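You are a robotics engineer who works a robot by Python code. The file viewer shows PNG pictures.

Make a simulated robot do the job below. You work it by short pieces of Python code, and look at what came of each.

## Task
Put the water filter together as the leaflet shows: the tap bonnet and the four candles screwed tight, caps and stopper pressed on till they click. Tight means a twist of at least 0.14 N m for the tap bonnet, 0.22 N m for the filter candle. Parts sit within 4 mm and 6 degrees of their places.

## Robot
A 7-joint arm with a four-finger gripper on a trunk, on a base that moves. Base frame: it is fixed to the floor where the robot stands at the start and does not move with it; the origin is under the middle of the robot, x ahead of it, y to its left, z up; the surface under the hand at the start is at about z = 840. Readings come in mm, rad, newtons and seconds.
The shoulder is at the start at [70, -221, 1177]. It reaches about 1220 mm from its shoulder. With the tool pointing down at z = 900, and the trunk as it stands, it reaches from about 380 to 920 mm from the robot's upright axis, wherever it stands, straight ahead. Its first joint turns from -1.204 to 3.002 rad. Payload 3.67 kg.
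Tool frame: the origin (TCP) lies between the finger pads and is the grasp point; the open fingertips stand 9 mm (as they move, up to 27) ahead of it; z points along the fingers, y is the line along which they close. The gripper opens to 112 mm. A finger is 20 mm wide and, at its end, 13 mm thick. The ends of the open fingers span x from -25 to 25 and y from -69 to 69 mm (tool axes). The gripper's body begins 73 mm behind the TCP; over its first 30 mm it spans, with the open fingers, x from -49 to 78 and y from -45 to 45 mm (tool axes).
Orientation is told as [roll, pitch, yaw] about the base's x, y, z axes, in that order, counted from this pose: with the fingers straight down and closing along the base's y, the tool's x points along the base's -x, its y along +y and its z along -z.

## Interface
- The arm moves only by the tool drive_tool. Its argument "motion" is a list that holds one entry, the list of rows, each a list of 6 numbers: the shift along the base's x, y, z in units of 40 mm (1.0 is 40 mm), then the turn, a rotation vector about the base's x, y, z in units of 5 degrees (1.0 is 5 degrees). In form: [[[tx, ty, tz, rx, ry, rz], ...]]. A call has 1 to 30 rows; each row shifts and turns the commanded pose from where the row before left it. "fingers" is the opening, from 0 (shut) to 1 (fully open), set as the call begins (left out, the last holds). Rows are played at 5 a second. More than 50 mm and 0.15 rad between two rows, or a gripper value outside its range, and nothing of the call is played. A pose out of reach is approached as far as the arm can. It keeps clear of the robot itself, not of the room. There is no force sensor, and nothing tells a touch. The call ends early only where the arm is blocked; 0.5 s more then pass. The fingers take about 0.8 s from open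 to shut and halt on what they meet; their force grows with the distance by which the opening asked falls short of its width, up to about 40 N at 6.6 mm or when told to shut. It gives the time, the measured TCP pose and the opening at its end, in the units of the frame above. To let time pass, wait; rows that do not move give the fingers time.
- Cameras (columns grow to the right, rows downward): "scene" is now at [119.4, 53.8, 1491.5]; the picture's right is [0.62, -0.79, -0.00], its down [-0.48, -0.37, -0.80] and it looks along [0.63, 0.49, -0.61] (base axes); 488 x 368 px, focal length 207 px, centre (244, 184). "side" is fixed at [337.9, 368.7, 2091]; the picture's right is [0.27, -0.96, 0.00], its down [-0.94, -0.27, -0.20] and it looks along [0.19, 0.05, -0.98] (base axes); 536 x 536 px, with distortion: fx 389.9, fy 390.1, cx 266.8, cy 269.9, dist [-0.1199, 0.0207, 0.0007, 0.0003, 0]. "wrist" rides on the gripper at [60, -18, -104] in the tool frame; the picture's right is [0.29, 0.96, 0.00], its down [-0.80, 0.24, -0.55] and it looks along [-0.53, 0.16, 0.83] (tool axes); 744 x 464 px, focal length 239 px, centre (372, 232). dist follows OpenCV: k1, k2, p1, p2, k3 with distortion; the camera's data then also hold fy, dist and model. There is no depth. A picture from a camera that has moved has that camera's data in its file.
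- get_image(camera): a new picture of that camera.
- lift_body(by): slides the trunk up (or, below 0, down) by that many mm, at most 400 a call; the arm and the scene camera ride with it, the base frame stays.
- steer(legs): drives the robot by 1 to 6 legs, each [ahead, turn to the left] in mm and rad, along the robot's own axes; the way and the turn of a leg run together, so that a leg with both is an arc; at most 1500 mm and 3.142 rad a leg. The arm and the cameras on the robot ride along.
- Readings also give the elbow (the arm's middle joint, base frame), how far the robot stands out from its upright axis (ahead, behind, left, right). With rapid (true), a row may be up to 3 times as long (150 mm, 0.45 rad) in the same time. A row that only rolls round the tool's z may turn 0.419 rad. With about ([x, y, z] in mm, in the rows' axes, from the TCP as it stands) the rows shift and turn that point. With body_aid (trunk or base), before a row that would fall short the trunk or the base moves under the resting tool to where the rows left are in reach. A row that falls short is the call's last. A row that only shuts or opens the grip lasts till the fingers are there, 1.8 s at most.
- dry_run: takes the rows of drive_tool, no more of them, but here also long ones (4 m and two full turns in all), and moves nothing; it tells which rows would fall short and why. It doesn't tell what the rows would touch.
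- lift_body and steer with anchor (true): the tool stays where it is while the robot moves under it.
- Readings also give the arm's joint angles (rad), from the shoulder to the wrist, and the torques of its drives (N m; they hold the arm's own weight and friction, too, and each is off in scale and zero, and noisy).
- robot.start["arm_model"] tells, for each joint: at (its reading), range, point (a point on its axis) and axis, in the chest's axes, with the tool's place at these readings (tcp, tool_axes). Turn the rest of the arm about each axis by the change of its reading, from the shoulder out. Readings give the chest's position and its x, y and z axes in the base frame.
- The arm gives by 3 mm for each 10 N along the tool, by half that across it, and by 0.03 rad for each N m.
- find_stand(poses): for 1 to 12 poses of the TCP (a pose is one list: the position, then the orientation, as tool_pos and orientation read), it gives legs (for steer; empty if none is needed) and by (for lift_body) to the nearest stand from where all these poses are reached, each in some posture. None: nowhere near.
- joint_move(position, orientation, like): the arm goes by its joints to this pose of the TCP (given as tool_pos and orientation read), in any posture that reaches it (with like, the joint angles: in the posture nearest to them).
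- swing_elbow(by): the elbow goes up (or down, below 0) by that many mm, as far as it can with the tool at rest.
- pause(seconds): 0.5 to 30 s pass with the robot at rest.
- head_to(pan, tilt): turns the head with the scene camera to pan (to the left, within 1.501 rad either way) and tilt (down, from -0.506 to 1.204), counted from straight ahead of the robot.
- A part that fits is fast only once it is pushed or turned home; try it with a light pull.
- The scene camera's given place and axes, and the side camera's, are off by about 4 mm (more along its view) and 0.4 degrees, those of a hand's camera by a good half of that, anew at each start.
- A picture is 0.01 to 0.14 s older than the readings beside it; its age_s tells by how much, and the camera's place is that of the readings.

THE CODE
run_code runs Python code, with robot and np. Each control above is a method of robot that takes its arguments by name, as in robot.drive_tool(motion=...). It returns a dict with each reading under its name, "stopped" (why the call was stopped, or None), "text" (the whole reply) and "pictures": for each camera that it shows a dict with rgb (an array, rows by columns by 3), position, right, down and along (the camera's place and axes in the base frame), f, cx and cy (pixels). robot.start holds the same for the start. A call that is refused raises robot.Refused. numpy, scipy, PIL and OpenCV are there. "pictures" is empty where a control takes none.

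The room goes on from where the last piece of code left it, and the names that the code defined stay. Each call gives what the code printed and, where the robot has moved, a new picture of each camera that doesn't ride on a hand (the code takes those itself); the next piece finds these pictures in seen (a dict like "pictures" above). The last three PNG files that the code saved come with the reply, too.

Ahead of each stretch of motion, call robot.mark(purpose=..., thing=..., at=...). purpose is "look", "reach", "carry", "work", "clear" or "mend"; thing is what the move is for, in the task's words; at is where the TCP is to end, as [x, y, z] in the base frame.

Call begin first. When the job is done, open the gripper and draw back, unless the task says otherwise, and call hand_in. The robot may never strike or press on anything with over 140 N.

Request:
begin()

```text
The code runs in /workdir/runs/start0.
time_s: 0.0
tool_pos: [731.8, -102.3, 1017.8]
orientation: [-0.001, 0.001, 0.001]
opening: 112.0
joint angles: [2.525, -0.072, 0.173, 1.812, -0.065, -0.714, 0.23]
joint torques: [41.06, 5.76, 0.71, -12.77, 0.09, 0.01, 0.01]
elbow: [399.5, -180.8, 1578.3]
trunk travel left (down, up): [-625.0, 215.0]
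robot x, y, heading: [2.3, 0.4, -0.004]
stands out: [796.0, 280.0, 300.0, 300.0]
chest position: [0.2, -0.5, 1177.2]
chest axes: [[1.0, 0.0, -0.0002], [0.0, 1.0, 0.0002], [0.0002, -0.0002, 1.0]]
head pan, tilt: [0.665, 0.651]
at 0 s; pictures: scene, side
```

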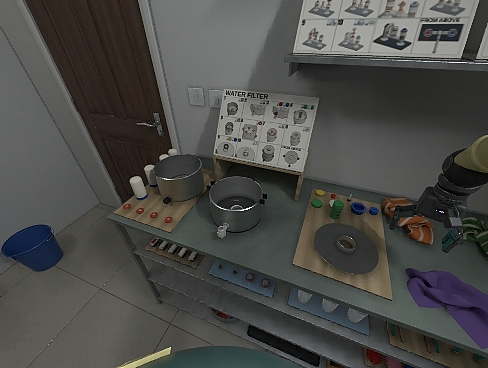

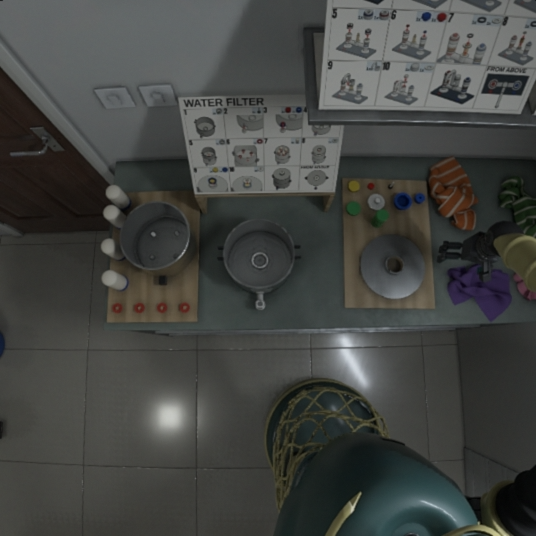

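```python
from PIL import Image
import cv2, json
print(robot.start.keys())
print(robot.start['text'])
print(robot.start['arm_model'])
for k,v in robot.start['pictures'].items():
    print(k,{a:b for a,b in v.items() if a!='rgb'})
def save(im,name,box=None,s=1):
    a=im['rgb'] if isinstance(im,dict) else im
    if box: a=a[box[1]:box[3],box[0]:box[2]]
    a=cv2.resize(a,None,fx=s,fy=s,interpolation=cv2.INTER_CUBIC)
    Image.fromarray(a).save(name)
P=robot.start['pictures']
save(P['side'],'a.png',(170,85,350,215),7)
save(P['side'],'b.png',(90,160,450,340),4)
r=robot.get_image(camera='wrist'); print(r['text']); print(r.keys())
save(r['pictures']['wrist'],'c.png',None,2)
```

```text
dict_keys(['stopped', 'text', 'time_s', 'tool_pos', 'orientation', 'opening', 'joint angles', 'joint torques', 'elbow', 'trunk travel left (down, up)', 'robot x, y, heading', 'stands out', 'chest position', 'chest axes', 'head pan, tilt', 'pictures', 'arm_model'])
time_s: 0.0
tool_pos: [731.8, -102.3, 1017.8]
orientation: [-0.001, 0.001, 0.001]
opening: 112.0
joint angles: [2.525, -0.072, 0.173, 1.812, -0.065, -0.714, 0.23]
joint torques: [41.06, 5.76, 0.71, -12.77, 0.09, 0.01, 0.01]
elbow: [399.5, -180.8, 1578.3]
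trunk travel left (down, up): [-625.0, 215.0]
robot x, y, heading: [2.3, 0.4, -0.004]
stands out: [796.0, 280.0, 300.0, 300.0]
chest position: [0.2, -0.5, 1177.2]
chest axes: [[1.0, 0.0, -0.0002], [0.0, 1.0, 0.0002], [0.0002, -0.0002, 1.0]]
head pan, tilt: [0.665, 0.651]
{'at': [2.52602, -0.07138, 0.17279, 1.81078, -0.06423, -0.71384, 0.23073], 'range': [[-1.15192, 2.96706], [-0.40143, 2.56563], [-2.56563, 2.56563], [0.03491, 2.51327], [-2.86234, 2.86234], [-2.00713, 2.00713], [-3.00197, 3.00197]], 'point': [[69.8, -135.9, 0.1], [69.8, -221.2, 0.1], [159.6, -210.1, 127.2], [398.3, -177.8, 402.5], [523.6, -150.8, 310.3], [731.8, -102.0, 63.7], [731.8, -102.1, 8.7]], 'axis': [[0.0, -1.0, 0.0002], [0.8166, -0.0001, -0.5772], [0.5758, 0.0714, 0.8145], [-0.1809, 0.9826, 0.0417], [0.6376, 0.1495, -0.7557], [0.2286, -0.9735, 0.0003], [0.0002, -0.0002, -1.0]], 'slides': [False, False, False, False, False, False, False], 'tcp': [731.8, -102.1, -157.8], 'tool_axes': [[-1.0, 0.0, -0.0002], [0.0, 1.0, -0.0002], [0.0002, -0.0002, -1.0]]}
scene {'position': array([ 119.4,   53.8, 1491.5]), 'right': array([ 6.170e-01, -7.869e-01, -3.000e-04]), 'down': array([-0.4766, -0.3734, -0.7958]), 'along': array([ 0.6262,  0.4912, -0.6055]), 'f': 207.2, 'cx': 244.0, 'cy': 184.0, 'age_s': 0.03}
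wrist {'position': array([ 671.4, -121.3, 1122.6]), 'right': array([-2.894e-01,  9.572e-01, -2.000e-04]), 'down': array([0.7964, 0.2409, 0.5546]), 'along': array([ 0.531 ,  0.1603, -0.8321]), 'f': 238.9, 'cx': 372.0, 'cy': 232.0, 'age_s': 0.038}
side {'position': array([ 337.9,  368.7, 2091. ]), 'right': array([ 0.2748, -0.9615,  0.    ]), 'down': array([-0.9422, -0.2693, -0.1994]), 'along': array([ 0.1917,  0.0548, -0.9799]), 'f': 389.9, 'cx': 266.8, 'cy': 269.9, 'fy': 390.1, 'dist': array([-0.1199,  0.0207,  0.0007,  0.0003,  0.    ]), 'model': 'radial', 'age_s': 0.023}
taken
dict_keys(['stopped', 'text', 'taken', 'pictures'])
at 0 s; pictures: a.png, b.png, c.png
```

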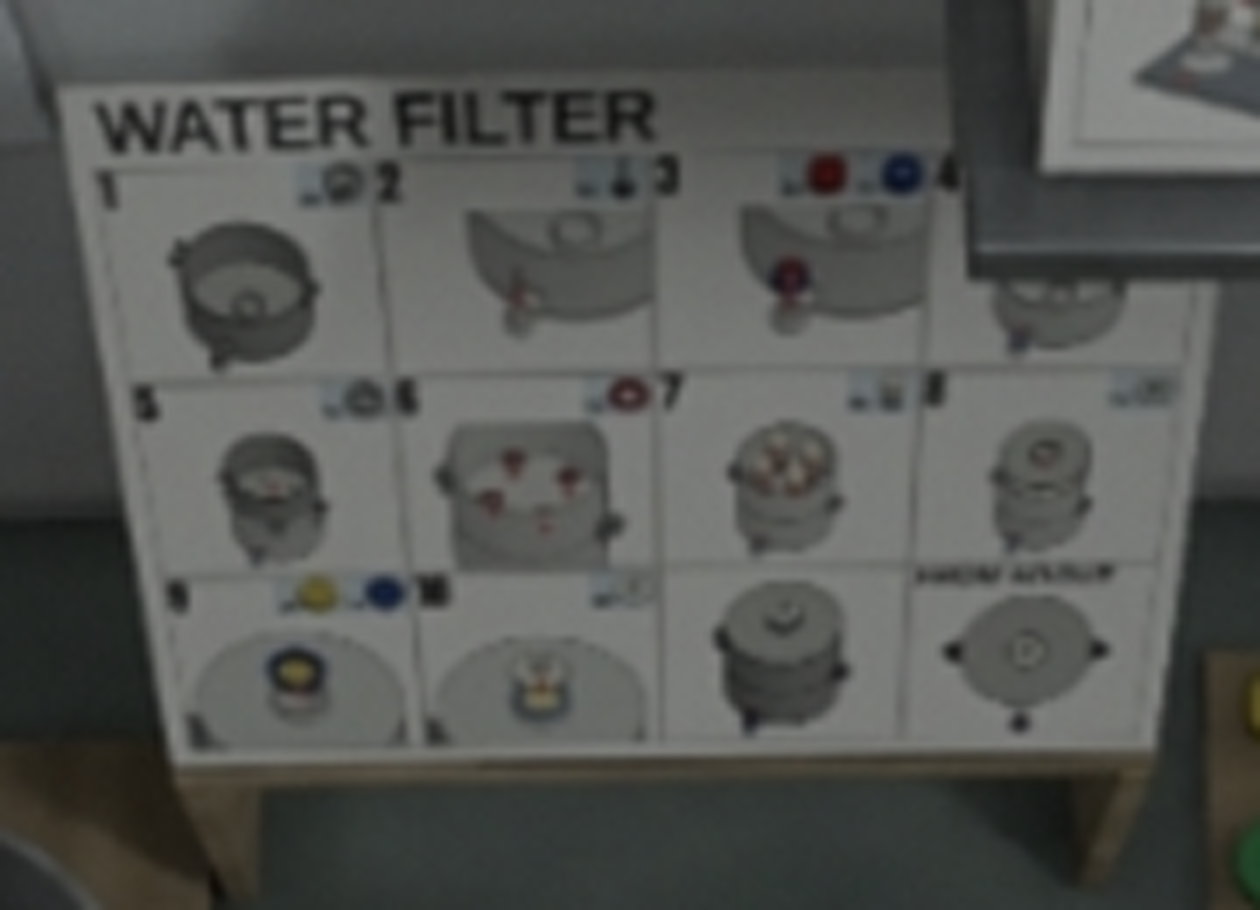

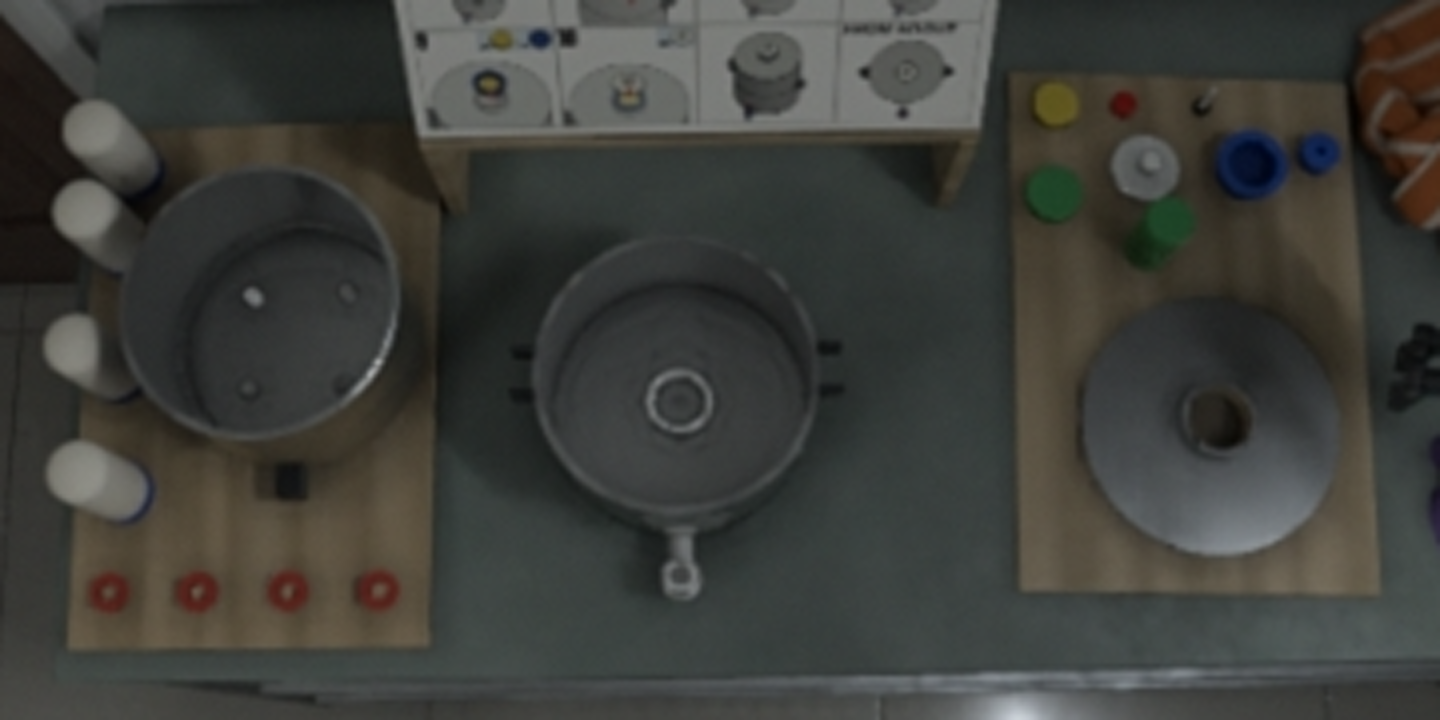

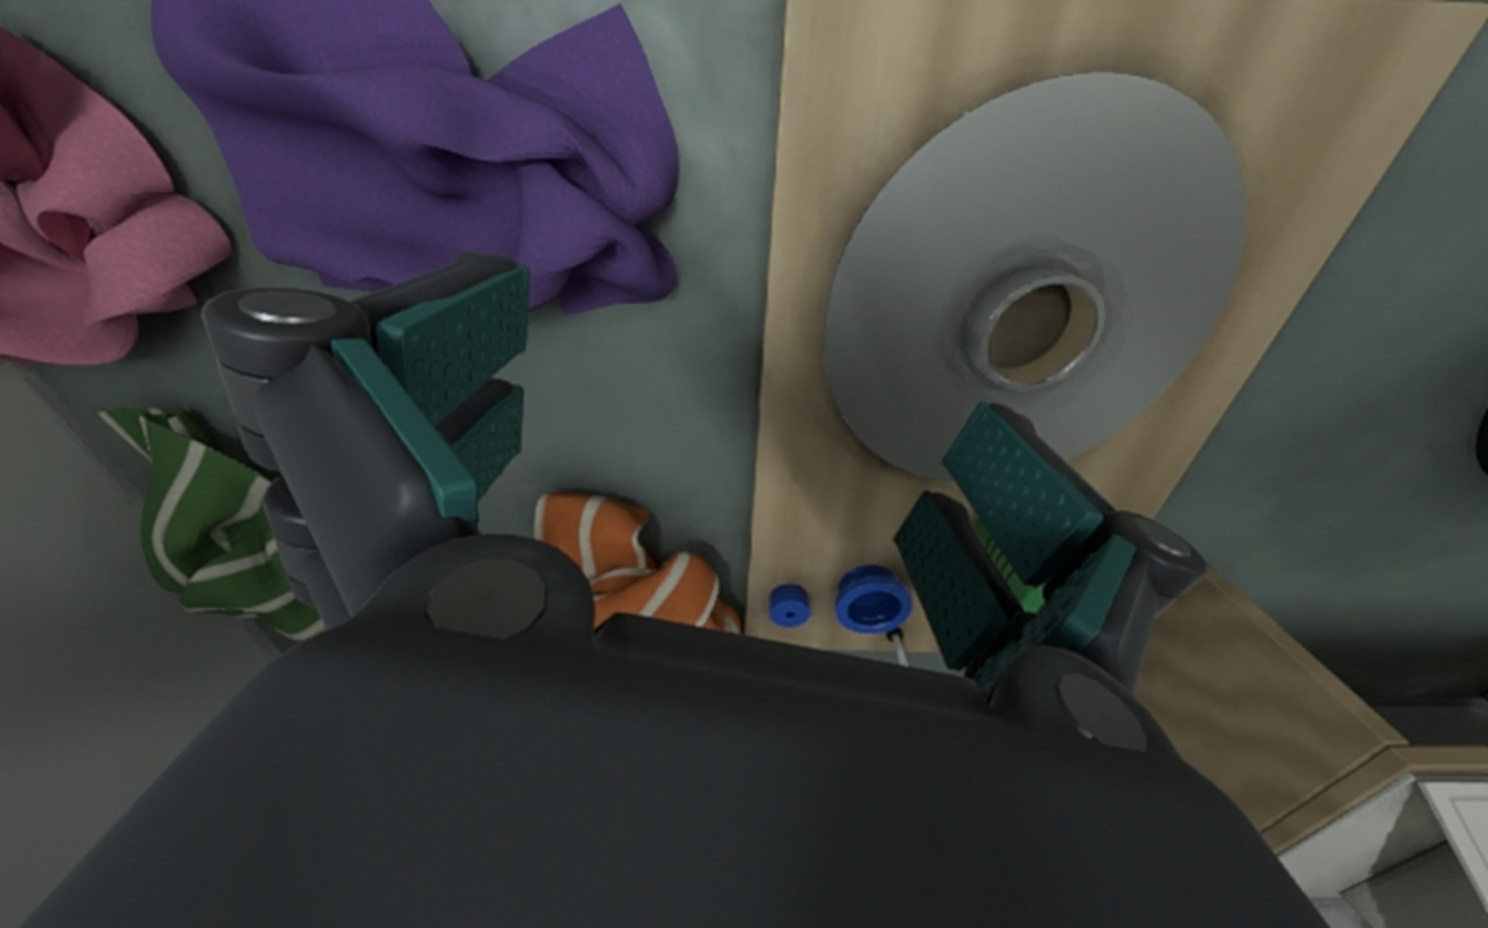

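```python
save(P['scene'],'a.png',(205,85,325,180),10)
save(P['scene'],'b.png',(100,130,420,310),4)
def ray(c,u,v):
    if 'dist' in c:
        K=np.array([[c['f'],0,c['cx']],[0,c.get('fy',c['f']),c['cy']],[0,0,1]])
        x,y=cv2.undistortPoints(np.array([[[u,v]]],float),K,np.array(c['dist']),criteria=None)[0,0] if False else cv2.undistortPointsIter(np.array([[[u,v]]],float),K,np.array(c['dist']),None,None,(3,50,1e-9))[0,0]
    else:
        x,y=(u-c['cx'])/c['f'],(v-c['cy'])/c['f']
    d=np.array(c['along'])+x*np.array(c['right'])+y*np.array(c['down'])
    return np.array(c['position'],float),d/np.linalg.norm(d)
def atz(c,u,v,z):
    o,d=ray(c,u,v); return o+d*(z-o[2])/d[2]
def proj(c,p):
    p=np.atleast_2d(np.array(p,float))-np.array(c['position'])
    X=p@np.array(c['right']);Y=p@np.array(c['down']);Z=p@np.array(c['along'])
    x=X/Z;y=Y/Z
    if 'dist' in c:
        k1,k2,p1,p2,k3=c['dist'];r2=x*x+y*y;k=1+k1*r2+k2*r2**2+k3*r2**3
        x,y=x*k+2*p1*x*y+p2*(r2+2*x*x),y*k+p1*(r2+2*y*y)+2*p2*x*y
    return np.stack([c['cx']+c['f']*x,c['cy']+c.get('fy',c['f'])*y],1)
def tri(obs):
    A=np.zeros((3,3));b=np.zeros(3);rs=[]
    for c,u,v in obs:
        o,d=ray(c,u,v);M=np.eye(3)-np.outer(d,d);A+=M;b+=M@o;rs.append((o,M))
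    p=np.linalg.solve(A,b)
    return p,[round(float(np.linalg.norm(M@(p-o))),1) for o,M in rs]
S=P['side']
def sb(x,y): return 90+(x+.5)/4-.5,160+(y+.5)/4-.5
for n,(x,y,z) in dict(tap=(681,578,880),low=(679,401,850),up=(299,342,860),lid=(1216,420,880),w1=(109,592,855),w4=(378,590,855),yel=(1056,104,860),red=(1124,104,855),stem=(1202,106,855),stop=(1146,167,860),blue=(1251,165,860),bonnet=(1319,153,860),g1=(1054,195,860),g2=(1150,250,850),c1=(135,175,850),c4=(125,492,850),edgeL=(80,680,840),edgeR=(1400,655,840),leafL=(420,135,950),leafR=(975,130,950),legL=(455,212,840),legR=(948,205,840)).items():
    print(n,atz(S,*sb(x,y),z).round())
```

```text
tap [464. 427. 880.]
low [606. 471. 850.]
up [566. 785. 860.]
lid [704.  49. 880.]
w1 [327. 870. 855.]
w4 [391. 658. 855.]
yel [942. 233. 860.]
red [962. 176. 855.]
stem [980. 110. 855.]
stop [908. 147. 860.]
blue [936.  59. 860.]
bonnet [965.   4. 860.]
g1 [861. 217. 860.]
g2 [841. 126. 850.]
c1 [670. 976. 850.]
c4 [408. 887. 850.]
edgeL [252. 875. 840.]
edgeR [ 567. -153.  840.]
leafL [735. 718. 950.]
leafR [858. 300. 950.]
legL [714. 700. 840.]
legR [835. 299. 840.]
at 0 s; pictures: a.png, b.png
```

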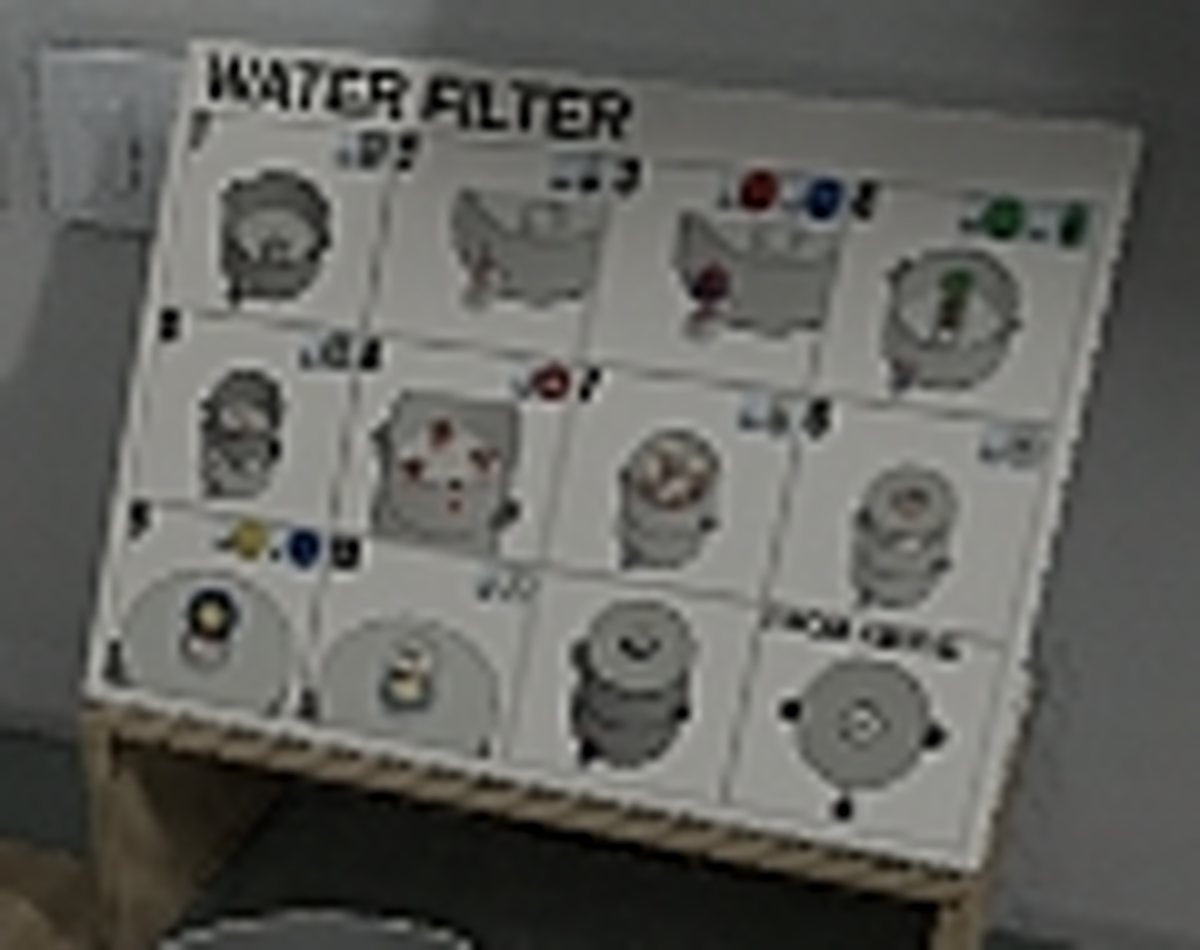

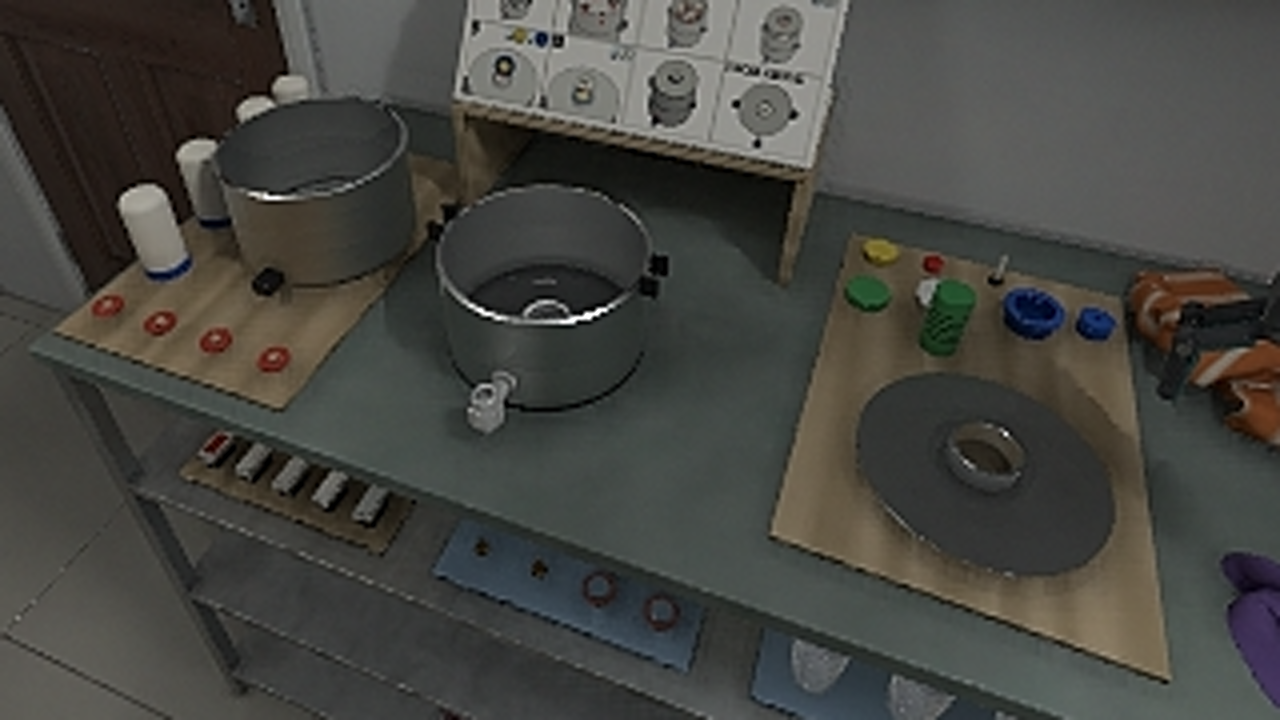

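```python
C0=P['scene']
def pa(x,y,box,s): return box[0]+(x+.5)/s-.5, box[1]+(y+.5)/s-.5
def sa(x,y): return pa(x,y,(170,85),7)
def ca(x,y): return pa(x,y,(205,85),10)
def cb(x,y): return pa(x,y,(100,130),4)
pts={'leafTL':(sa(58,88),ca(192,42)),'leafBL':(sa(175,765),ca(85,697)),'leafBR':(sa(1152,748),ca(977,868)),
'tap':(sb(681,575),cb(486,394)),'trayR_fl':(sb(1021,590),cb(771,536)),'trayR_fr':(sb(1380,594),cb(1168,680)),'trayR_bl':(sb(1008,73),cb(854,235)),
'trayL_fr':(sb(429,645),cb(283,407)),'trayL_fl':(sb(69,648),cb(55,329)),'lidneck':(sb(1217,420),cb(987,448)),'gtop':(sb(1169,220),cb(953,293)),
'c4top':(sb(78,472),cb(141,195)),'w1':(sb(109,592),cb(108,305)),'w4':(sb(378,590),cb(274,358)),'yel':(sb(1056,104),cb(880,248)),'bon':(sb(1319,153),cb(1096,319)),
'shelf':((309,124),(286,60))}
for n,(a,b) in pts.items():
    p,e=tri([(S,*a),(C0,*b)]); print(n,p.round(),e)
save(S,'a.png',(280,0,536,200),5)
save(C0,'b.png',(260,0,488,130),5)
```

```text
leafTL [ 854.  744. 1268.] [1.2, 1.2]
leafBL [ 710.  700. 1011.] [2.1, 2.1]
leafBR [ 831.  304. 1014.] [1.6, 1.6]
tap [463. 427. 910.] [1.0, 1.0]
trayR_fl [530. 167. 856.] [2.0, 2.0]
trayR_fr [ 607. -118.  853.] [3.0, 3.0]
trayR_bl [961. 279. 855.] [0.4, 0.4]
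trayL_fr [360. 605. 857.] [0.6, 0.6]
trayL_fl [274. 885. 859.] [1.1, 1.1]
lidneck [700.  52. 891.] [1.1, 1.1]
gtop [836. 135. 930.] [3.0, 3.0]
c4top [405. 880. 964.] [1.5, 1.5]
w1 [326. 865. 868.] [1.6, 1.6]
w4 [389. 656. 869.] [1.0, 1.0]
yel [934. 237. 873.] [2.7, 2.7]
bon [956.  11. 876.] [2.2, 2.2]
shelf [ 777.  407. 1409.] [0.8, 0.8]
at 0 s; pictures: a.png, b.png
```

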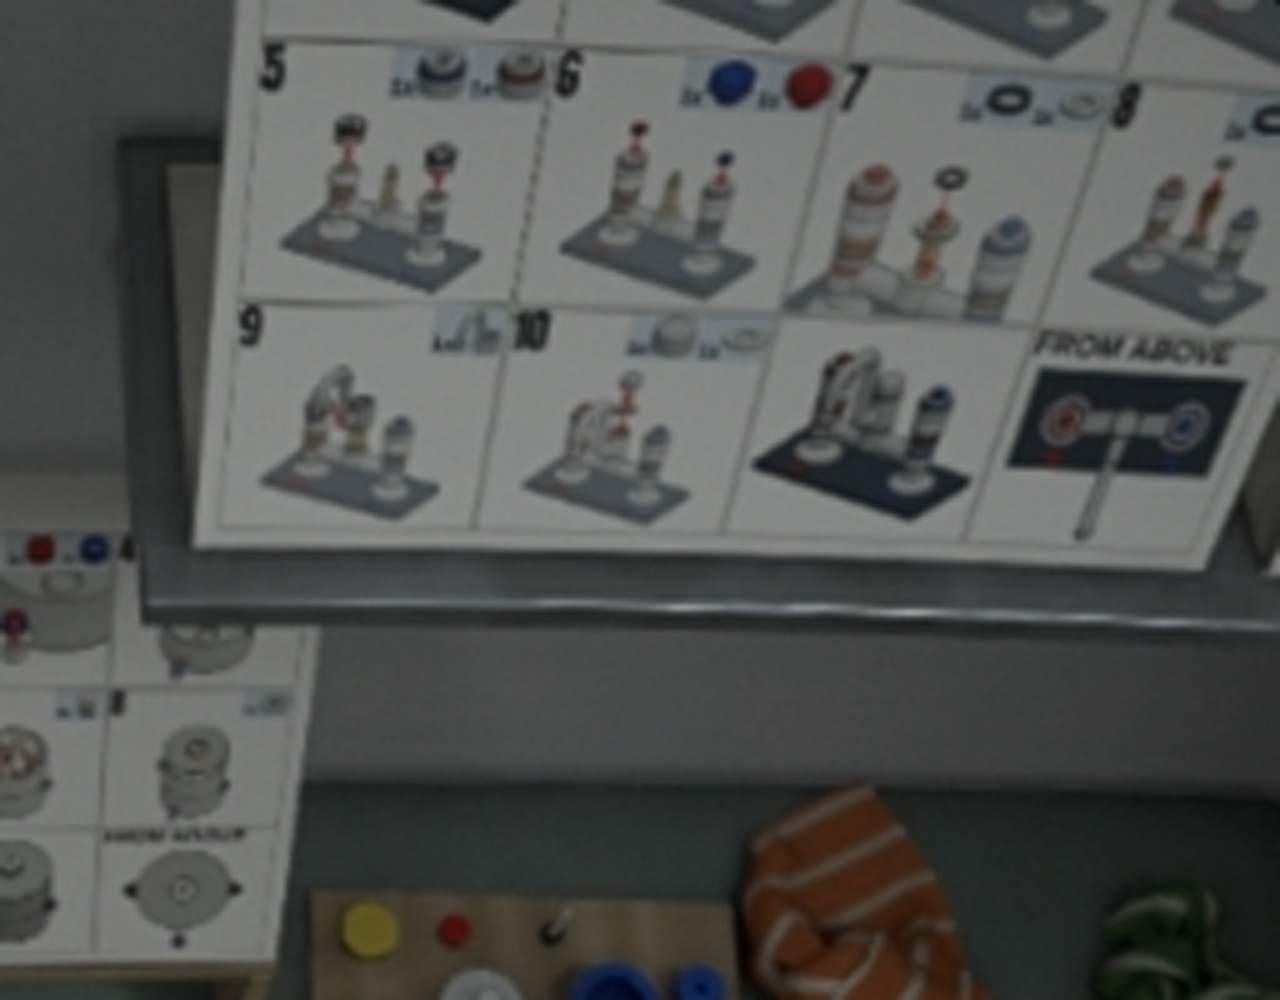

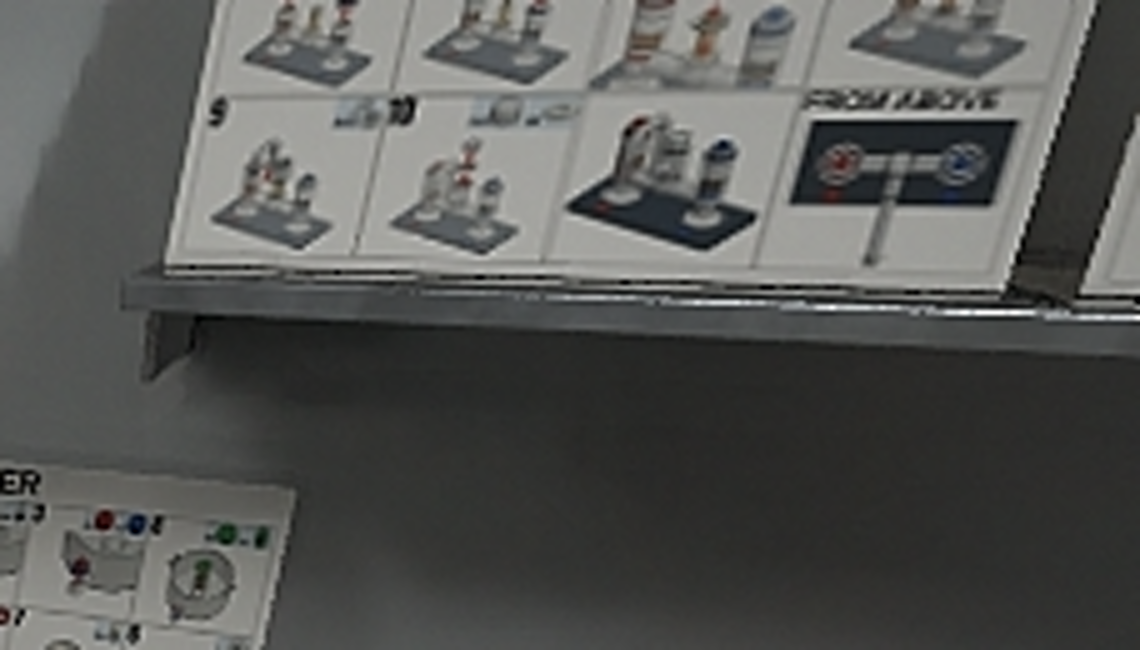

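```python
from scipy.spatial.transform import Rotation as Rot
from scipy.optimize import least_squares
AM=robot.start['arm_model']
R0=np.diag([-1.,1,-1])
def o2R(o): return Rot.from_euler('xyz',o).as_matrix()@R0
def R2o(R): return Rot.from_matrix(R@R0).as_euler('xyz')
qa=np.array(AM['at']);QR=np.array(AM['range']);PT=np.array(AM['point']);AX=np.array(AM['axis']);AX/=np.linalg.norm(AX,axis=1)[:,None]
def fk(q):
    R=np.eye(3);t=np.zeros(3);pts=[]
    for i in range(7):
        pts.append(R@PT[i]+t)
        Ri=Rot.from_rotvec(AX[i]*(q[i]-qa[i])).as_matrix()
        t=t+R@(PT[i]-Ri@PT[i]);R=R@Ri
    return R@np.array(AM['tcp'])+t,R@np.array(AM['tool_axes']).T,np.array(pts)
TH=np.radians(17.0)
U=np.array([np.cos(TH),np.sin(TH),0]);V=np.array([-np.sin(TH),np.cos(TH),0]);Z=np.array([0,0,1.])
def W(u,v,z): return u*U+v*V+z*Z
def uv(p): p=np.array(p); return np.array([p@U,p@V,p[2]])
def ik(p,R,base,q0,wq=0.02):
    bx,by,h,cz=base
    Rb=Rot.from_euler('z',h).as_matrix()
    pl=Rb.T@(np.array(p)-[bx,by,cz]);Rl=Rb.T@R
    def f(q):
        a,b,_=fk(q); return np.r_[(a-pl)/100,Rot.from_matrix(b@Rl.T).as_rotvec()*3,wq*(q-q0)]
    s=least_squares(f,np.clip(q0,QR[:,0]+.06,QR[:,1]-.06),bounds=(QR[:,0]+.05,QR[:,1]-.05))
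    return s.x,np.linalg.norm(s.fun[:3])*100,Rb@fk(s.x)[2][3]+[bx,by,cz]
T=dict(stem=(969,-182,890),bon=(917,-270,885),yel=(962,-47,885),tap=(568,272,930),low=(717,272,930),top=(717,272,1200),up=(771,585,1000),w1=(565,731,885),w4=(565,513,885),c1=(926,730,960),c1h=(926,730,1200),lid=(687,-159,900))
for (ru,rv,dh) in [(150,450,0),(130,430,0.2),(100,400,0.4)]:
    b=W(ru,rv,0);print('stand',ru,rv,dh)
    for n,t in T.items():
        q,e,el=ik(W(*t),o2R([0,0,TH]),(b[0],b[1],TH+dh,1177),qa)
        print(' ',n,q.round(2),round(e,1),uv(el).round())
print(robot.find_stand(poses=[list(W(*t))+[0,0,TH] for t in T.values()]))
```

```text
stand 150 450 0
  stem [ 2.17  0.55 -0.09  1.24 -0.29 -0.87 -0.33] 0.0 [ 605.  -46. 1396.]
  bon [ 2.21  0.67 -0.15  1.23 -0.32 -0.87 -0.43] 0.0 [ 567.  -97. 1389.]
  yel [ 2.22  0.4  -0.08  1.46 -0.27 -0.74 -0.17] 0.0 [ 621.   22. 1439.]
  tap [ 2.65 -0.16  0.06  2.46  0.41 -0.28 -0.28] 33.4 [ 494.  314. 1612.]
  low [ 2.57 -0.02  0.09  2.25 -0.11 -0.33  0.19] 0.0 [ 532.  240. 1595.]
  top [ 2.92  0.41  0.39  2.12 -0.54 -1.03  0.63] 0.0 [ 360.   34. 1640.]
  up [ 2.61 -0.35  0.46  1.86  0.07 -0.66  0.52] 0.0 [ 491.  423. 1578.]
  w1 [ 2.32 -0.35  0.95  1.97 -0.93 -0.61  1.74] 0.1 [ 585.  436. 1486.]
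  w4 [ 2.6  -0.35  0.6   2.35 -0.28 -0.16  0.96] 0.1 [ 492.  427. 1575.]
  c1 [ 2.16 -0.35  0.6   1.2  -0.39 -0.98  0.84] 0.0 [ 637.  427. 1419.]
  c1h [ 2.41 -0.35  0.6   1.06 -0.17 -1.3   0.71] 0.0 [ 564.  427. 1515.]
  lid [ 2.63  0.57 -0.48  1.98 -0.44 -0.47 -0.32] 0.0 [ 457.  -67. 1534.]
stand 130 430 0.2
  stem [ 2.31  0.72 -0.27  1.32 -0.31 -0.83 -0.32] 0.0 [ 614.  -54. 1411.]
  bon [ 2.38  0.82 -0.37  1.3  -0.34 -0.84 -0.42] 0.0 [ 576. -104. 1403.]
  yel [ 2.33  0.56 -0.25  1.53 -0.28 -0.7  -0.16] 0.0 [ 633.   18. 1452.]
  tap [ 2.61 -0.16 -0.14  2.46  0.63 -0.35 -0.48] 47.7 [ 512.  359. 1604.]
  low [ 2.59  0.08 -0.08  2.3  -0.1  -0.29  0.19] 0.0 [ 546.  242. 1601.]
  top [ 2.92  0.77  0.46  2.16 -0.83 -1.26  0.96] 0.0 [ 427.  -91. 1546.]
  up [ 2.59 -0.27  0.29  1.91  0.11 -0.64  0.5 ] 0.0 [ 496.  430. 1585.]
  w1 [ 2.43 -0.35  0.74  2.   -0.59 -0.46  1.51] 0.0 [ 529.  491. 1523.]
  w4 [ 2.6  -0.32  0.43  2.39  0.21 -0.13  0.52] 0.0 [ 483.  458. 1578.]
  c1 [ 2.23 -0.35  0.26  1.27 -0.   -0.91  0.63] 0.0 [ 602.  492. 1446.]
  c1h [ 2.45 -0.33  0.27  1.13  0.08 -1.26  0.59] 0.0 [ 538.  467. 1533.]
  lid [ 2.78  0.64 -0.75  2.03 -0.41 -0.44 -0.36] 0.0 [ 474.  -64. 1542.]
stand 100 400 0.4
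  stem [ 2.47  0.84 -0.5   1.35 -0.3  -0.81 -0.32] 0.0 [ 620.  -54. 1418.]
  bon [ 2.58  0.92 -0.65  1.33 -0.3  -0.81 -0.44] 0.0 [ 586. -100. 1411.]
  yel [ 2.45  0.69 -0.44  1.55 -0.27 -0.68 -0.17] 0.0 [ 639.   17. 1457.]
  tap [ 2.58 -0.09 -0.32  2.46  0.7  -0.38 -0.53] 52.5 [ 516.  376. 1599.]
  low [ 2.62  0.17 -0.24  2.32 -0.1  -0.28  0.19] 0.0 [ 551.  243. 1602.]
  top [ 2.92 -0.33 -0.56  2.18  0.48 -0.99 -0.39] 0.0 [ 322.  416. 1656.]
  up [ 2.57 -0.17  0.13  1.92  0.11 -0.63  0.51] 0.0 [ 499.  428. 1587.]
  w1 [ 2.47 -0.35  0.51  2.   -0.18 -0.4   1.17] 0.0 [ 474.  530. 1534.]
  w4 [ 2.55 -0.22  0.27  2.4   0.23 -0.13  0.53] 0.0 [ 486.  458. 1578.]
  c1 [ 2.21 -0.23  0.1   1.29  0.06 -0.91  0.6 ] 0.0 [ 598.  501. 1449.]
  c1h [ 2.42 -0.19  0.14  1.15  0.06 -1.25  0.61] 0.0 [ 544.  460. 1537.]
  lid [ 2.91  0.68 -1.    2.05 -0.36 -0.42 -0.4 ] 0.0 [ 485.  -60. 1547.]
{'stopped': None, 'text': 'legs: [[0.0, 1.326], [309.2, 0.0], [0.0, -0.803]]\nby: 200.0', 'legs': [[0.0, 1.326], [309.2, 0.0], [0.0, -0.803]], 'by': 200.0, 'pictures': {}}
at 0 s; pictures: scene, side
```

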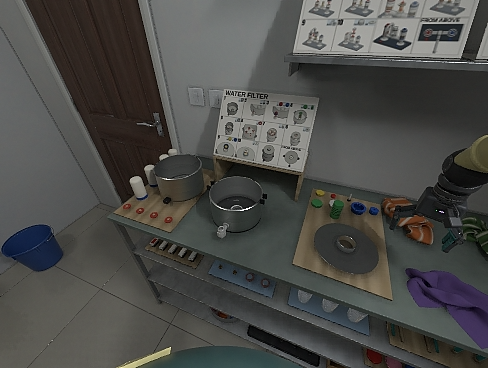

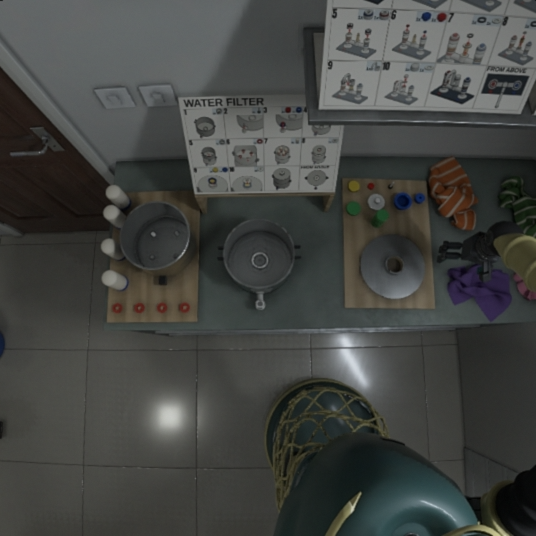

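```python
p0=np.array(robot.start['tool_pos'])
for tgt in [(920,0,900),(980,0,900),(1040,0,900),(1040,-221,900),(1100,-221,900),(430,-221,900),(430,-221,1100),(500,300,900),(850,300,900),(850,300,1200),(850,-700,900)]:
    d=(np.array(tgt)-p0)/40
    r=robot.dry_run(motion=[[[*d,0,0,0]]]); print(tgt,r['text'][:400].replace('\n',' | '))
```

```text
(920, 0, 900) every row is in reach
(980, 0, 900) every row is in reach
(1040, 0, 900) every row is in reach
(1040, -221, 900) every row is in reach
(1100, -221, 900) would fall short: row 1 (row 1: the arm is stretched; short by 31.0 mm and 0.0 rad; no clear posture reaches the last pose from here; it does with the base 100.0 mm ahead and 0.0 to the left; it does with the tool turned by [0.0, -0.524, 0.0] rad about the base axes; with body_aid the robot looks for a place from which the rows are in reach)
(430, -221, 900) would fall short: row 1 (row 1: joint 4 at its end (1 is at the shoulder); short by 20.0 mm and 0.0 rad; the last pose is in reach with the trunk moved by 100.0 mm; with body_aid the robot looks for a place from which the rows are in reach)
(430, -221, 1100) every row is in reach
(500, 300, 900) every row is in reach
(850, 300, 900) every row is in reach
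(850, 300, 1200) every row is in reach
(850, -700, 900) every row is in reach
at 0 s; pictures: scene, side
```

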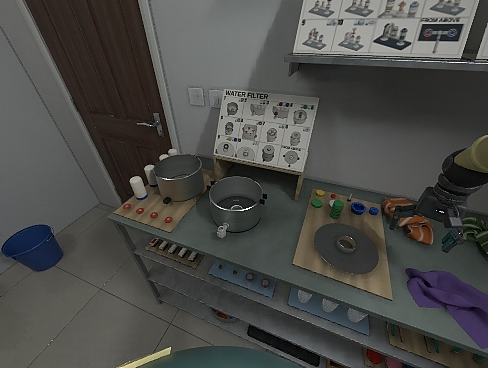

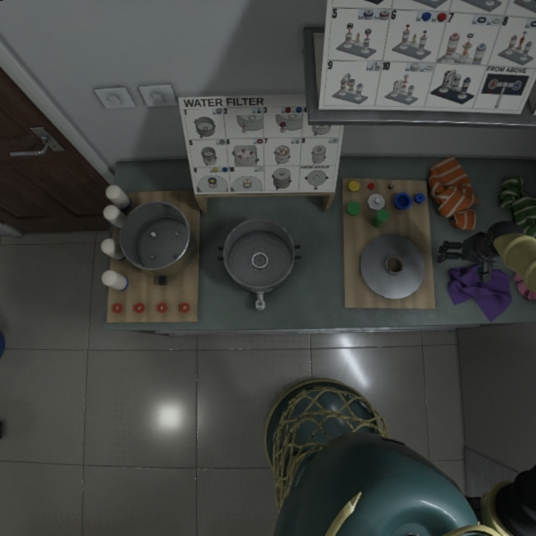

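```python
for (ru,rv,dh,cz) in [(100,430,0.1,1347),(100,400,0.25,1347)]:
    b=W(ru,rv,0);print('stand',ru,rv,dh,b.round())
    for n,t in T.items():
        q,e,el=ik(W(*t),o2R([0,0,TH]),(b[0],b[1],TH+dh,cz),qa)
        print(' ',n,q.round(2),round(e,1),uv(el).round())
    # look pose
    for pit in (0.6,0.9,1.2):
        q,e,el=ik(W(780,254,1250),o2R([0,-pit,TH]),(b[0],b[1],TH+dh,cz),qa);print('  look',pit,q.round(2),round(e,1))
HC=np.array([60,-18,-104.])
w=robot.start['pictures']['wrist'];Rs=o2R(robot.start['orientation'])
RC=Rs.T@np.array([w['right'],w['down'],w['along']]).T
print(RC.round(4),Rs.T@(w['position']-p0))
```

```text
stand 100 430 0.1 [-30. 440.   0.]
  stem [ 1.85  0.64 -0.    1.04 -0.23 -0.78 -0.35] 0.0 [ 632.  -50. 1429.]
  bon [ 1.87  0.76 -0.03  1.03 -0.26 -0.78 -0.45] 0.0 [ 596. -103. 1424.]
  yel [ 1.93  0.49 -0.03  1.27 -0.24 -0.63 -0.18] 0.0 [ 656.   17. 1473.]
  tap [ 2.21 -0.05  0.02  2.41 -0.06  0.2   0.21] 0.0 [ 624.  287. 1629.]
  low [ 2.2   0.01  0.01  2.1  -0.1  -0.11  0.2 ] 0.0 [ 631.  258. 1625.]
  top [ 2.73  0.04  0.03  2.17 -0.1  -0.56  0.19] 0.0 [ 435.  220. 1808.]
  up [ 2.27 -0.35  0.31  1.75 -0.04 -0.47  0.6 ] 0.0 [ 564.  445. 1633.]
  w1 [ 1.96 -0.35  0.73  1.8  -1.26 -0.58  1.91] 0.0 [ 624.  463. 1502.]
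  w4 [ 1.94  0.02  0.62  2.17 -1.79 -0.6   2.17] 0.1 [ 684.  276. 1508.]
  c1 [ 1.87 -0.35  0.41  1.01 -0.38 -0.89  0.8 ] 0.0 [ 642.  456. 1457.]
  c1h [ 2.2  -0.35  0.42  1.06 -0.16 -1.1   0.69] 0.0 [ 580.  450. 1605.]
  lid [ 2.29  0.72 -0.39  1.85 -0.45 -0.27 -0.26] 0.0 [ 535. -103. 1575.]
  look 0.6 [ 2.83 -0.04 -0.05  2.31 -0.1   0.08  0.19] 0.0
  look 0.9 [ 2.79 -0.11 -0.06  2.43 -0.03  0.53  0.17] 0.0
  look 1.2 [ 2.67 -0.09 -0.04  2.46  0.08  0.97  0.08] 18.0
stand 100 400 0.25 [-21. 412.   0.]
  stem [ 1.97  0.78 -0.11  1.18 -0.27 -0.7  -0.32] 0.0 [ 654.  -68. 1457.]
  bon [ 2.02  0.91 -0.16  1.17 -0.31 -0.7  -0.42] 0.0 [ 615. -124. 1452.]
  yel [ 2.01  0.62 -0.13  1.38 -0.25 -0.56 -0.15] 0.0 [ 682.    5. 1494.]
  tap [ 2.2   0.03 -0.04  2.46 -0.04  0.26  0.24] 0.2 [ 654.  294. 1625.]
  low [ 2.22  0.09 -0.06  2.16 -0.08 -0.05  0.22] 0.0 [ 657.  262. 1629.]
  top [ 2.77  0.08 -0.08  2.23 -0.08 -0.53  0.21] 0.0 [ 448.  217. 1817.]
  up [ 2.28 -0.32  0.2   1.8   0.12 -0.44  0.51] 0.0 [ 565.  465. 1640.]
  w1 [ 2.02 -0.35  0.61  1.82 -1.1  -0.46  1.89] 0.1 [ 605.  506. 1530.]
  w4 [ 2.16 -0.35  0.3   2.2   0.67  0.1   0.04] 0.1 [ 585.  491. 1587.]
  c1 [ 1.93 -0.35  0.17  1.08 -0.05 -0.82  0.67] 0.0 [ 630.  498. 1482.]
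  c1h [ 2.24 -0.34  0.2   1.14  0.06 -1.06  0.61] 0.0 [ 569.  478. 1623.]
  lid [ 2.41  0.8  -0.57  1.93 -0.45 -0.21 -0.25] 0.0 [ 565. -111. 1585.]
  look 0.6 [ 2.86 -0.04 -0.16  2.37 -0.08  0.1   0.2 ] 0.0
  look 0.9 [ 2.81 -0.06 -0.15  2.46  0.07  0.52  0.1 ] 10.7
  look 1.2 [ 2.68  0.01 -0.1   2.46  0.18  0.94 -0.02] 44.3
[[ 2.884e-01 -7.961e-01 -5.320e-01]
 [ 9.575e-01  2.395e-01  1.606e-01]
 [-5.000e-04 -5.556e-01  8.314e-01]] [  60.52373957  -19.04432055 -104.72053668]
at 0 s; pictures: none, as the robot has not moved
```

```python
for px in [(85,210),(40,226),(0,245),(35,268),(105,218)]:
    print(px,uv(atz(C0,*px,0)).round())
save(C0,'a.png',(0,120,200,368),4)
from scipy.spatial.transform import Slerp
ST={'p':p0.copy(),'R':o2R([0,0,0]),'last':robot.start,'f':1.0}
def status(r=None):
    r=r or ST['last']
    p=np.array(r['tool_pos']);o=np.array(r['orientation'])
    print('t',r['time_s'],'uvz',uv(p).round(1),'cmd',uv(ST['p']).round(1),'o',o,'dR',Rot.from_matrix(o2R(o)@ST['R'].T).as_rotvec().round(3),'open',r['opening'],'stopped',r['stopped'])
    print('  q',r['joint angles'],'tq',r['joint torques'],'chest z',r['chest position'][2])
def mkrows(wps,v=40,w=0.12,blend=0,ease=True,p=None,R=None):
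    # wps: list of (pos,R); returns rows on a smooth path
    p=ST['p'] if p is None else p;R=ST['R'] if R is None else R
    ps=[np.array(p,float)]+[np.array(a,float) for a,_ in wps];Rs=[R]
    for _,b in wps: Rs.append(Rs[-1] if b is None else b)
    L=[max(np.linalg.norm(ps[i+1]-ps[i])/v,Rot.from_matrix(Rs[i+1]@Rs[i].T).magnitude()/w,1e-6) for i in range(len(wps))]
    s=np.r_[0,np.cumsum(L)];ps=np.array(ps)
    sl=Slerp(s,Rot.from_matrix(np.array(Rs)))
    def pos(t):
        q=np.array([np.interp(t,s,ps[:,k]) for k in range(3)])
        if blend:
            for i in range(1,len(s)-1):
                b=min(blend/v,L[i-1]/2,L[i]/2)
                if abs(t-s[i])<b:
                    d1=(ps[i]-ps[i-1])/L[i-1];d2=(ps[i+1]-ps[i])/L[i]
                    q=q+(d2-d1)*(b-abs(t-s[i]))**2/(4*b)
        return q
    n=max(1,int(np.ceil(s[-1]-1e-6)))
    wts=np.ones(n)
    if ease and n>=3: wts=np.r_[0.5,np.ones(n-1),0.6,0.3]
    ts=np.r_[0,np.cumsum(wts)]/wts.sum()*s[-1];ts[-1]=s[-1]
    rows=[]
    for a,b in zip(ts[:-1],ts[1:]):
        rows.append([*((pos(b)-pos(a))/40),*((sl([b])[0]*sl([a])[0].inv()).as_rotvec()/np.radians(5))])
    return [[float(x) for x in r] for r in rows],ps[-1],Rs[-1]
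def play(rows,f=None,quiet=False):
    for i in range(0,len(rows),30):
        kw={} if f is None else {'fingers':float(f)}
        r=robot.drive_tool(motion=[rows[i:i+30]],**kw)
        for row in rows[i:i+30]:
            ST['p']=ST['p']+np.array(row[:3])*40;ST['R']=Rot.from_rotvec(np.array(row[3:])*np.radians(5)).as_matrix()@ST['R']
        ST['last']=r
        if r['stopped']: print('STOPPED',r['text']);break
    if not quiet: status(r)
    return r
def go(wps,mm=None,quiet=False,**kw):
    rows,_,_=mkrows(wps,**kw)
    return play(rows,None if mm is None else mm/112,quiet)
def dry(wps,**kw):
    rows,_,_=mkrows(wps,**kw); t=robot.dry_run(motion=[rows[:30]])['text'];print(len(rows),t[:500]);return t
def sync():
    r=ST['last'];ST['p']=np.array(r['tool_pos'],float);ST['R']=o2R(r['orientation'])
def mark(pu,th,at): robot.mark(purpose=pu,thing=th,at=[float(x) for x in at])
IM={}
def pic(name,cam='wrist'):
    c=robot.get_image(camera=cam)['pictures'][cam];c=dict(c);c['tool_pos']=np.array(ST['last']['tool_pos']);c['tool_R']=o2R(ST['last']['orientation']);c['opening']=ST['last']['opening'];c['cmd_p']=ST['p'].copy();c['cmd_R']=ST['R'].copy();IM[name]=c;return c
def RY(yaw=0,pit=0,roll=0): return o2R([roll,-pit,TH+yaw])
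dry([(np.array([680,-200,1220]),o2R([0,-0.6,0]))])
```

```text
(85, 210) [ 966. 2079.    0.]
(40, 226) [ 662. 2276.    0.]
(0, 245) [ 400. 2364.    0.]
(35, 268) [ 372. 1848.    0.]
(105, 218) [ 957. 1794.    0.]
8 every row is in reach
at 0 s; pictures: scene, side, a.png
```

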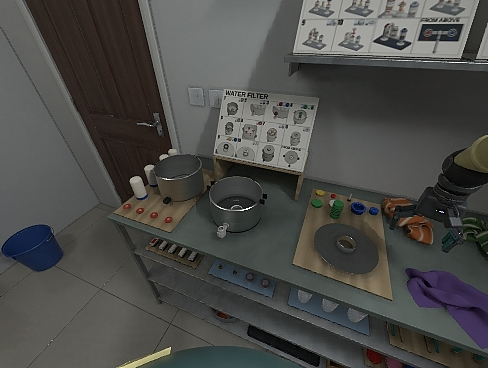

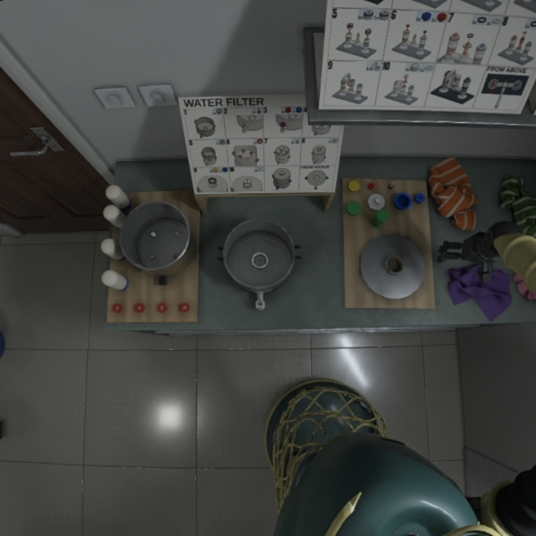

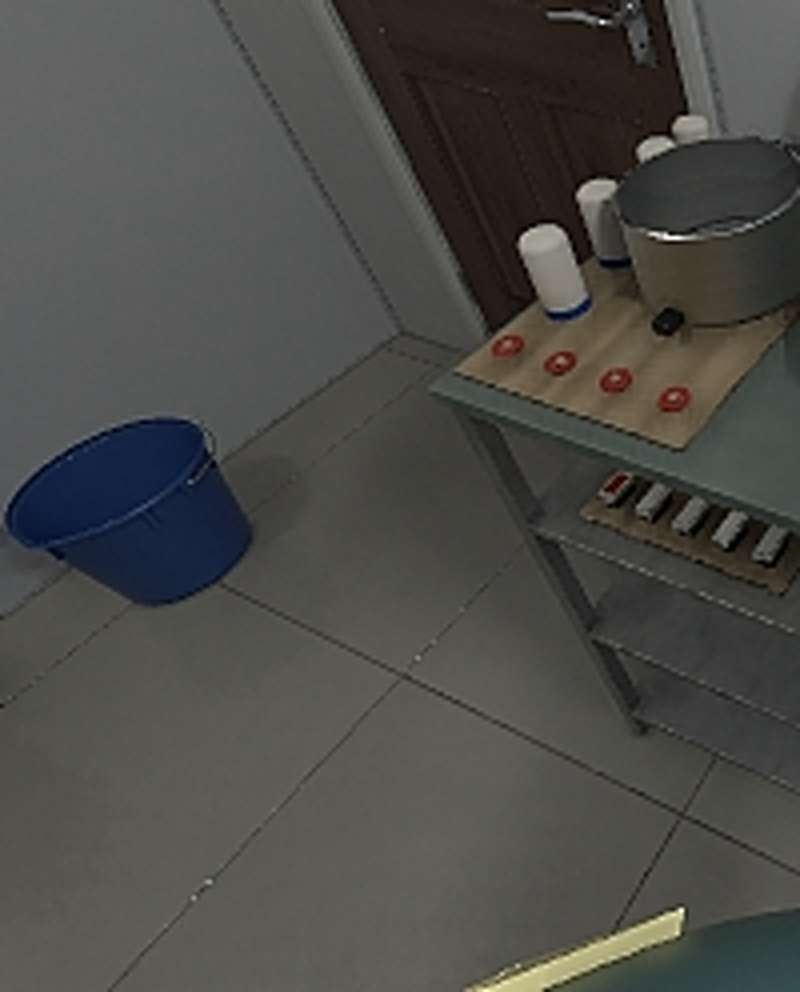

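```python
mark('look','leaflet',W(760,290,1220))
r=go([(np.array([700,-200,1220]),o2R([0,-0.7,0]))],mm=30)
r=robot.steer(legs=[[0,1.695],[436,0],[0,-1.278]]);ST['last']=r;print(r['text']);sync();status()
r=robot.head_to(pan=-0.35,tilt=0.7);ST['last']=r
save(pic('l0'),'c.png',None,2)
```

```text
t 4.3 uvz [ 610.9 -396.5 1221.7] cmd [ 610.9 -395.9 1220. ] o [-0.001 -0.702 -0.003] dR [-0.001 -0.002 -0.004] open 30.3 stopped None
  q [2.588, 0.831, 0.84, 2.173, -1.674, -1.049, 1.295] tq [30.97, -17.94, 15.1, -10.27, -0.55, 0.26, -0.07] chest z 1177.7
time_s: 14.4
tool_pos: [665.1, 534.4, 1221.2]
orientation: [-0.001, -0.699, 0.416]
opening: 30.3
joint angles: [2.592, 0.827, 0.836, 2.173, -1.674, -1.047, 1.295]
joint torques: [30.46, -16.49, 14.54, -9.98, -0.91, 0.24, -0.16]
elbow: [445.5, 13.2, 1480.8]
trunk travel left (down, up): [-626.0, 214.0]
robot x, y, heading: [-55.0, 433.2, 0.417]
stands out: [736.0, 280.0, 300.0, 681.0]
chest position: [-54.0, 433.6, 1178.4]
chest axes: [[0.9138, 0.4063, 0.0], [-0.4063, 0.9138, 0.0008], [0.0003, -0.0007, 1.0]]
head pan, tilt: [0.665, 0.651]
t 14.4 uvz [ 792.3  316.6 1221.2] cmd [ 792.3  316.6 1221.2] o [-0.001 -0.699  0.416] dR [0. 0. 0.] open 30.3 stopped None
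  q [2.592, 0.827, 0.836, 2.173, -1.674, -1.047, 1.295] tq [30.46, -16.49, 14.54, -9.98, -0.91, 0.24, -0.16] chest z 1178.4
at 16 s; pictures: scene, side, c.png
```

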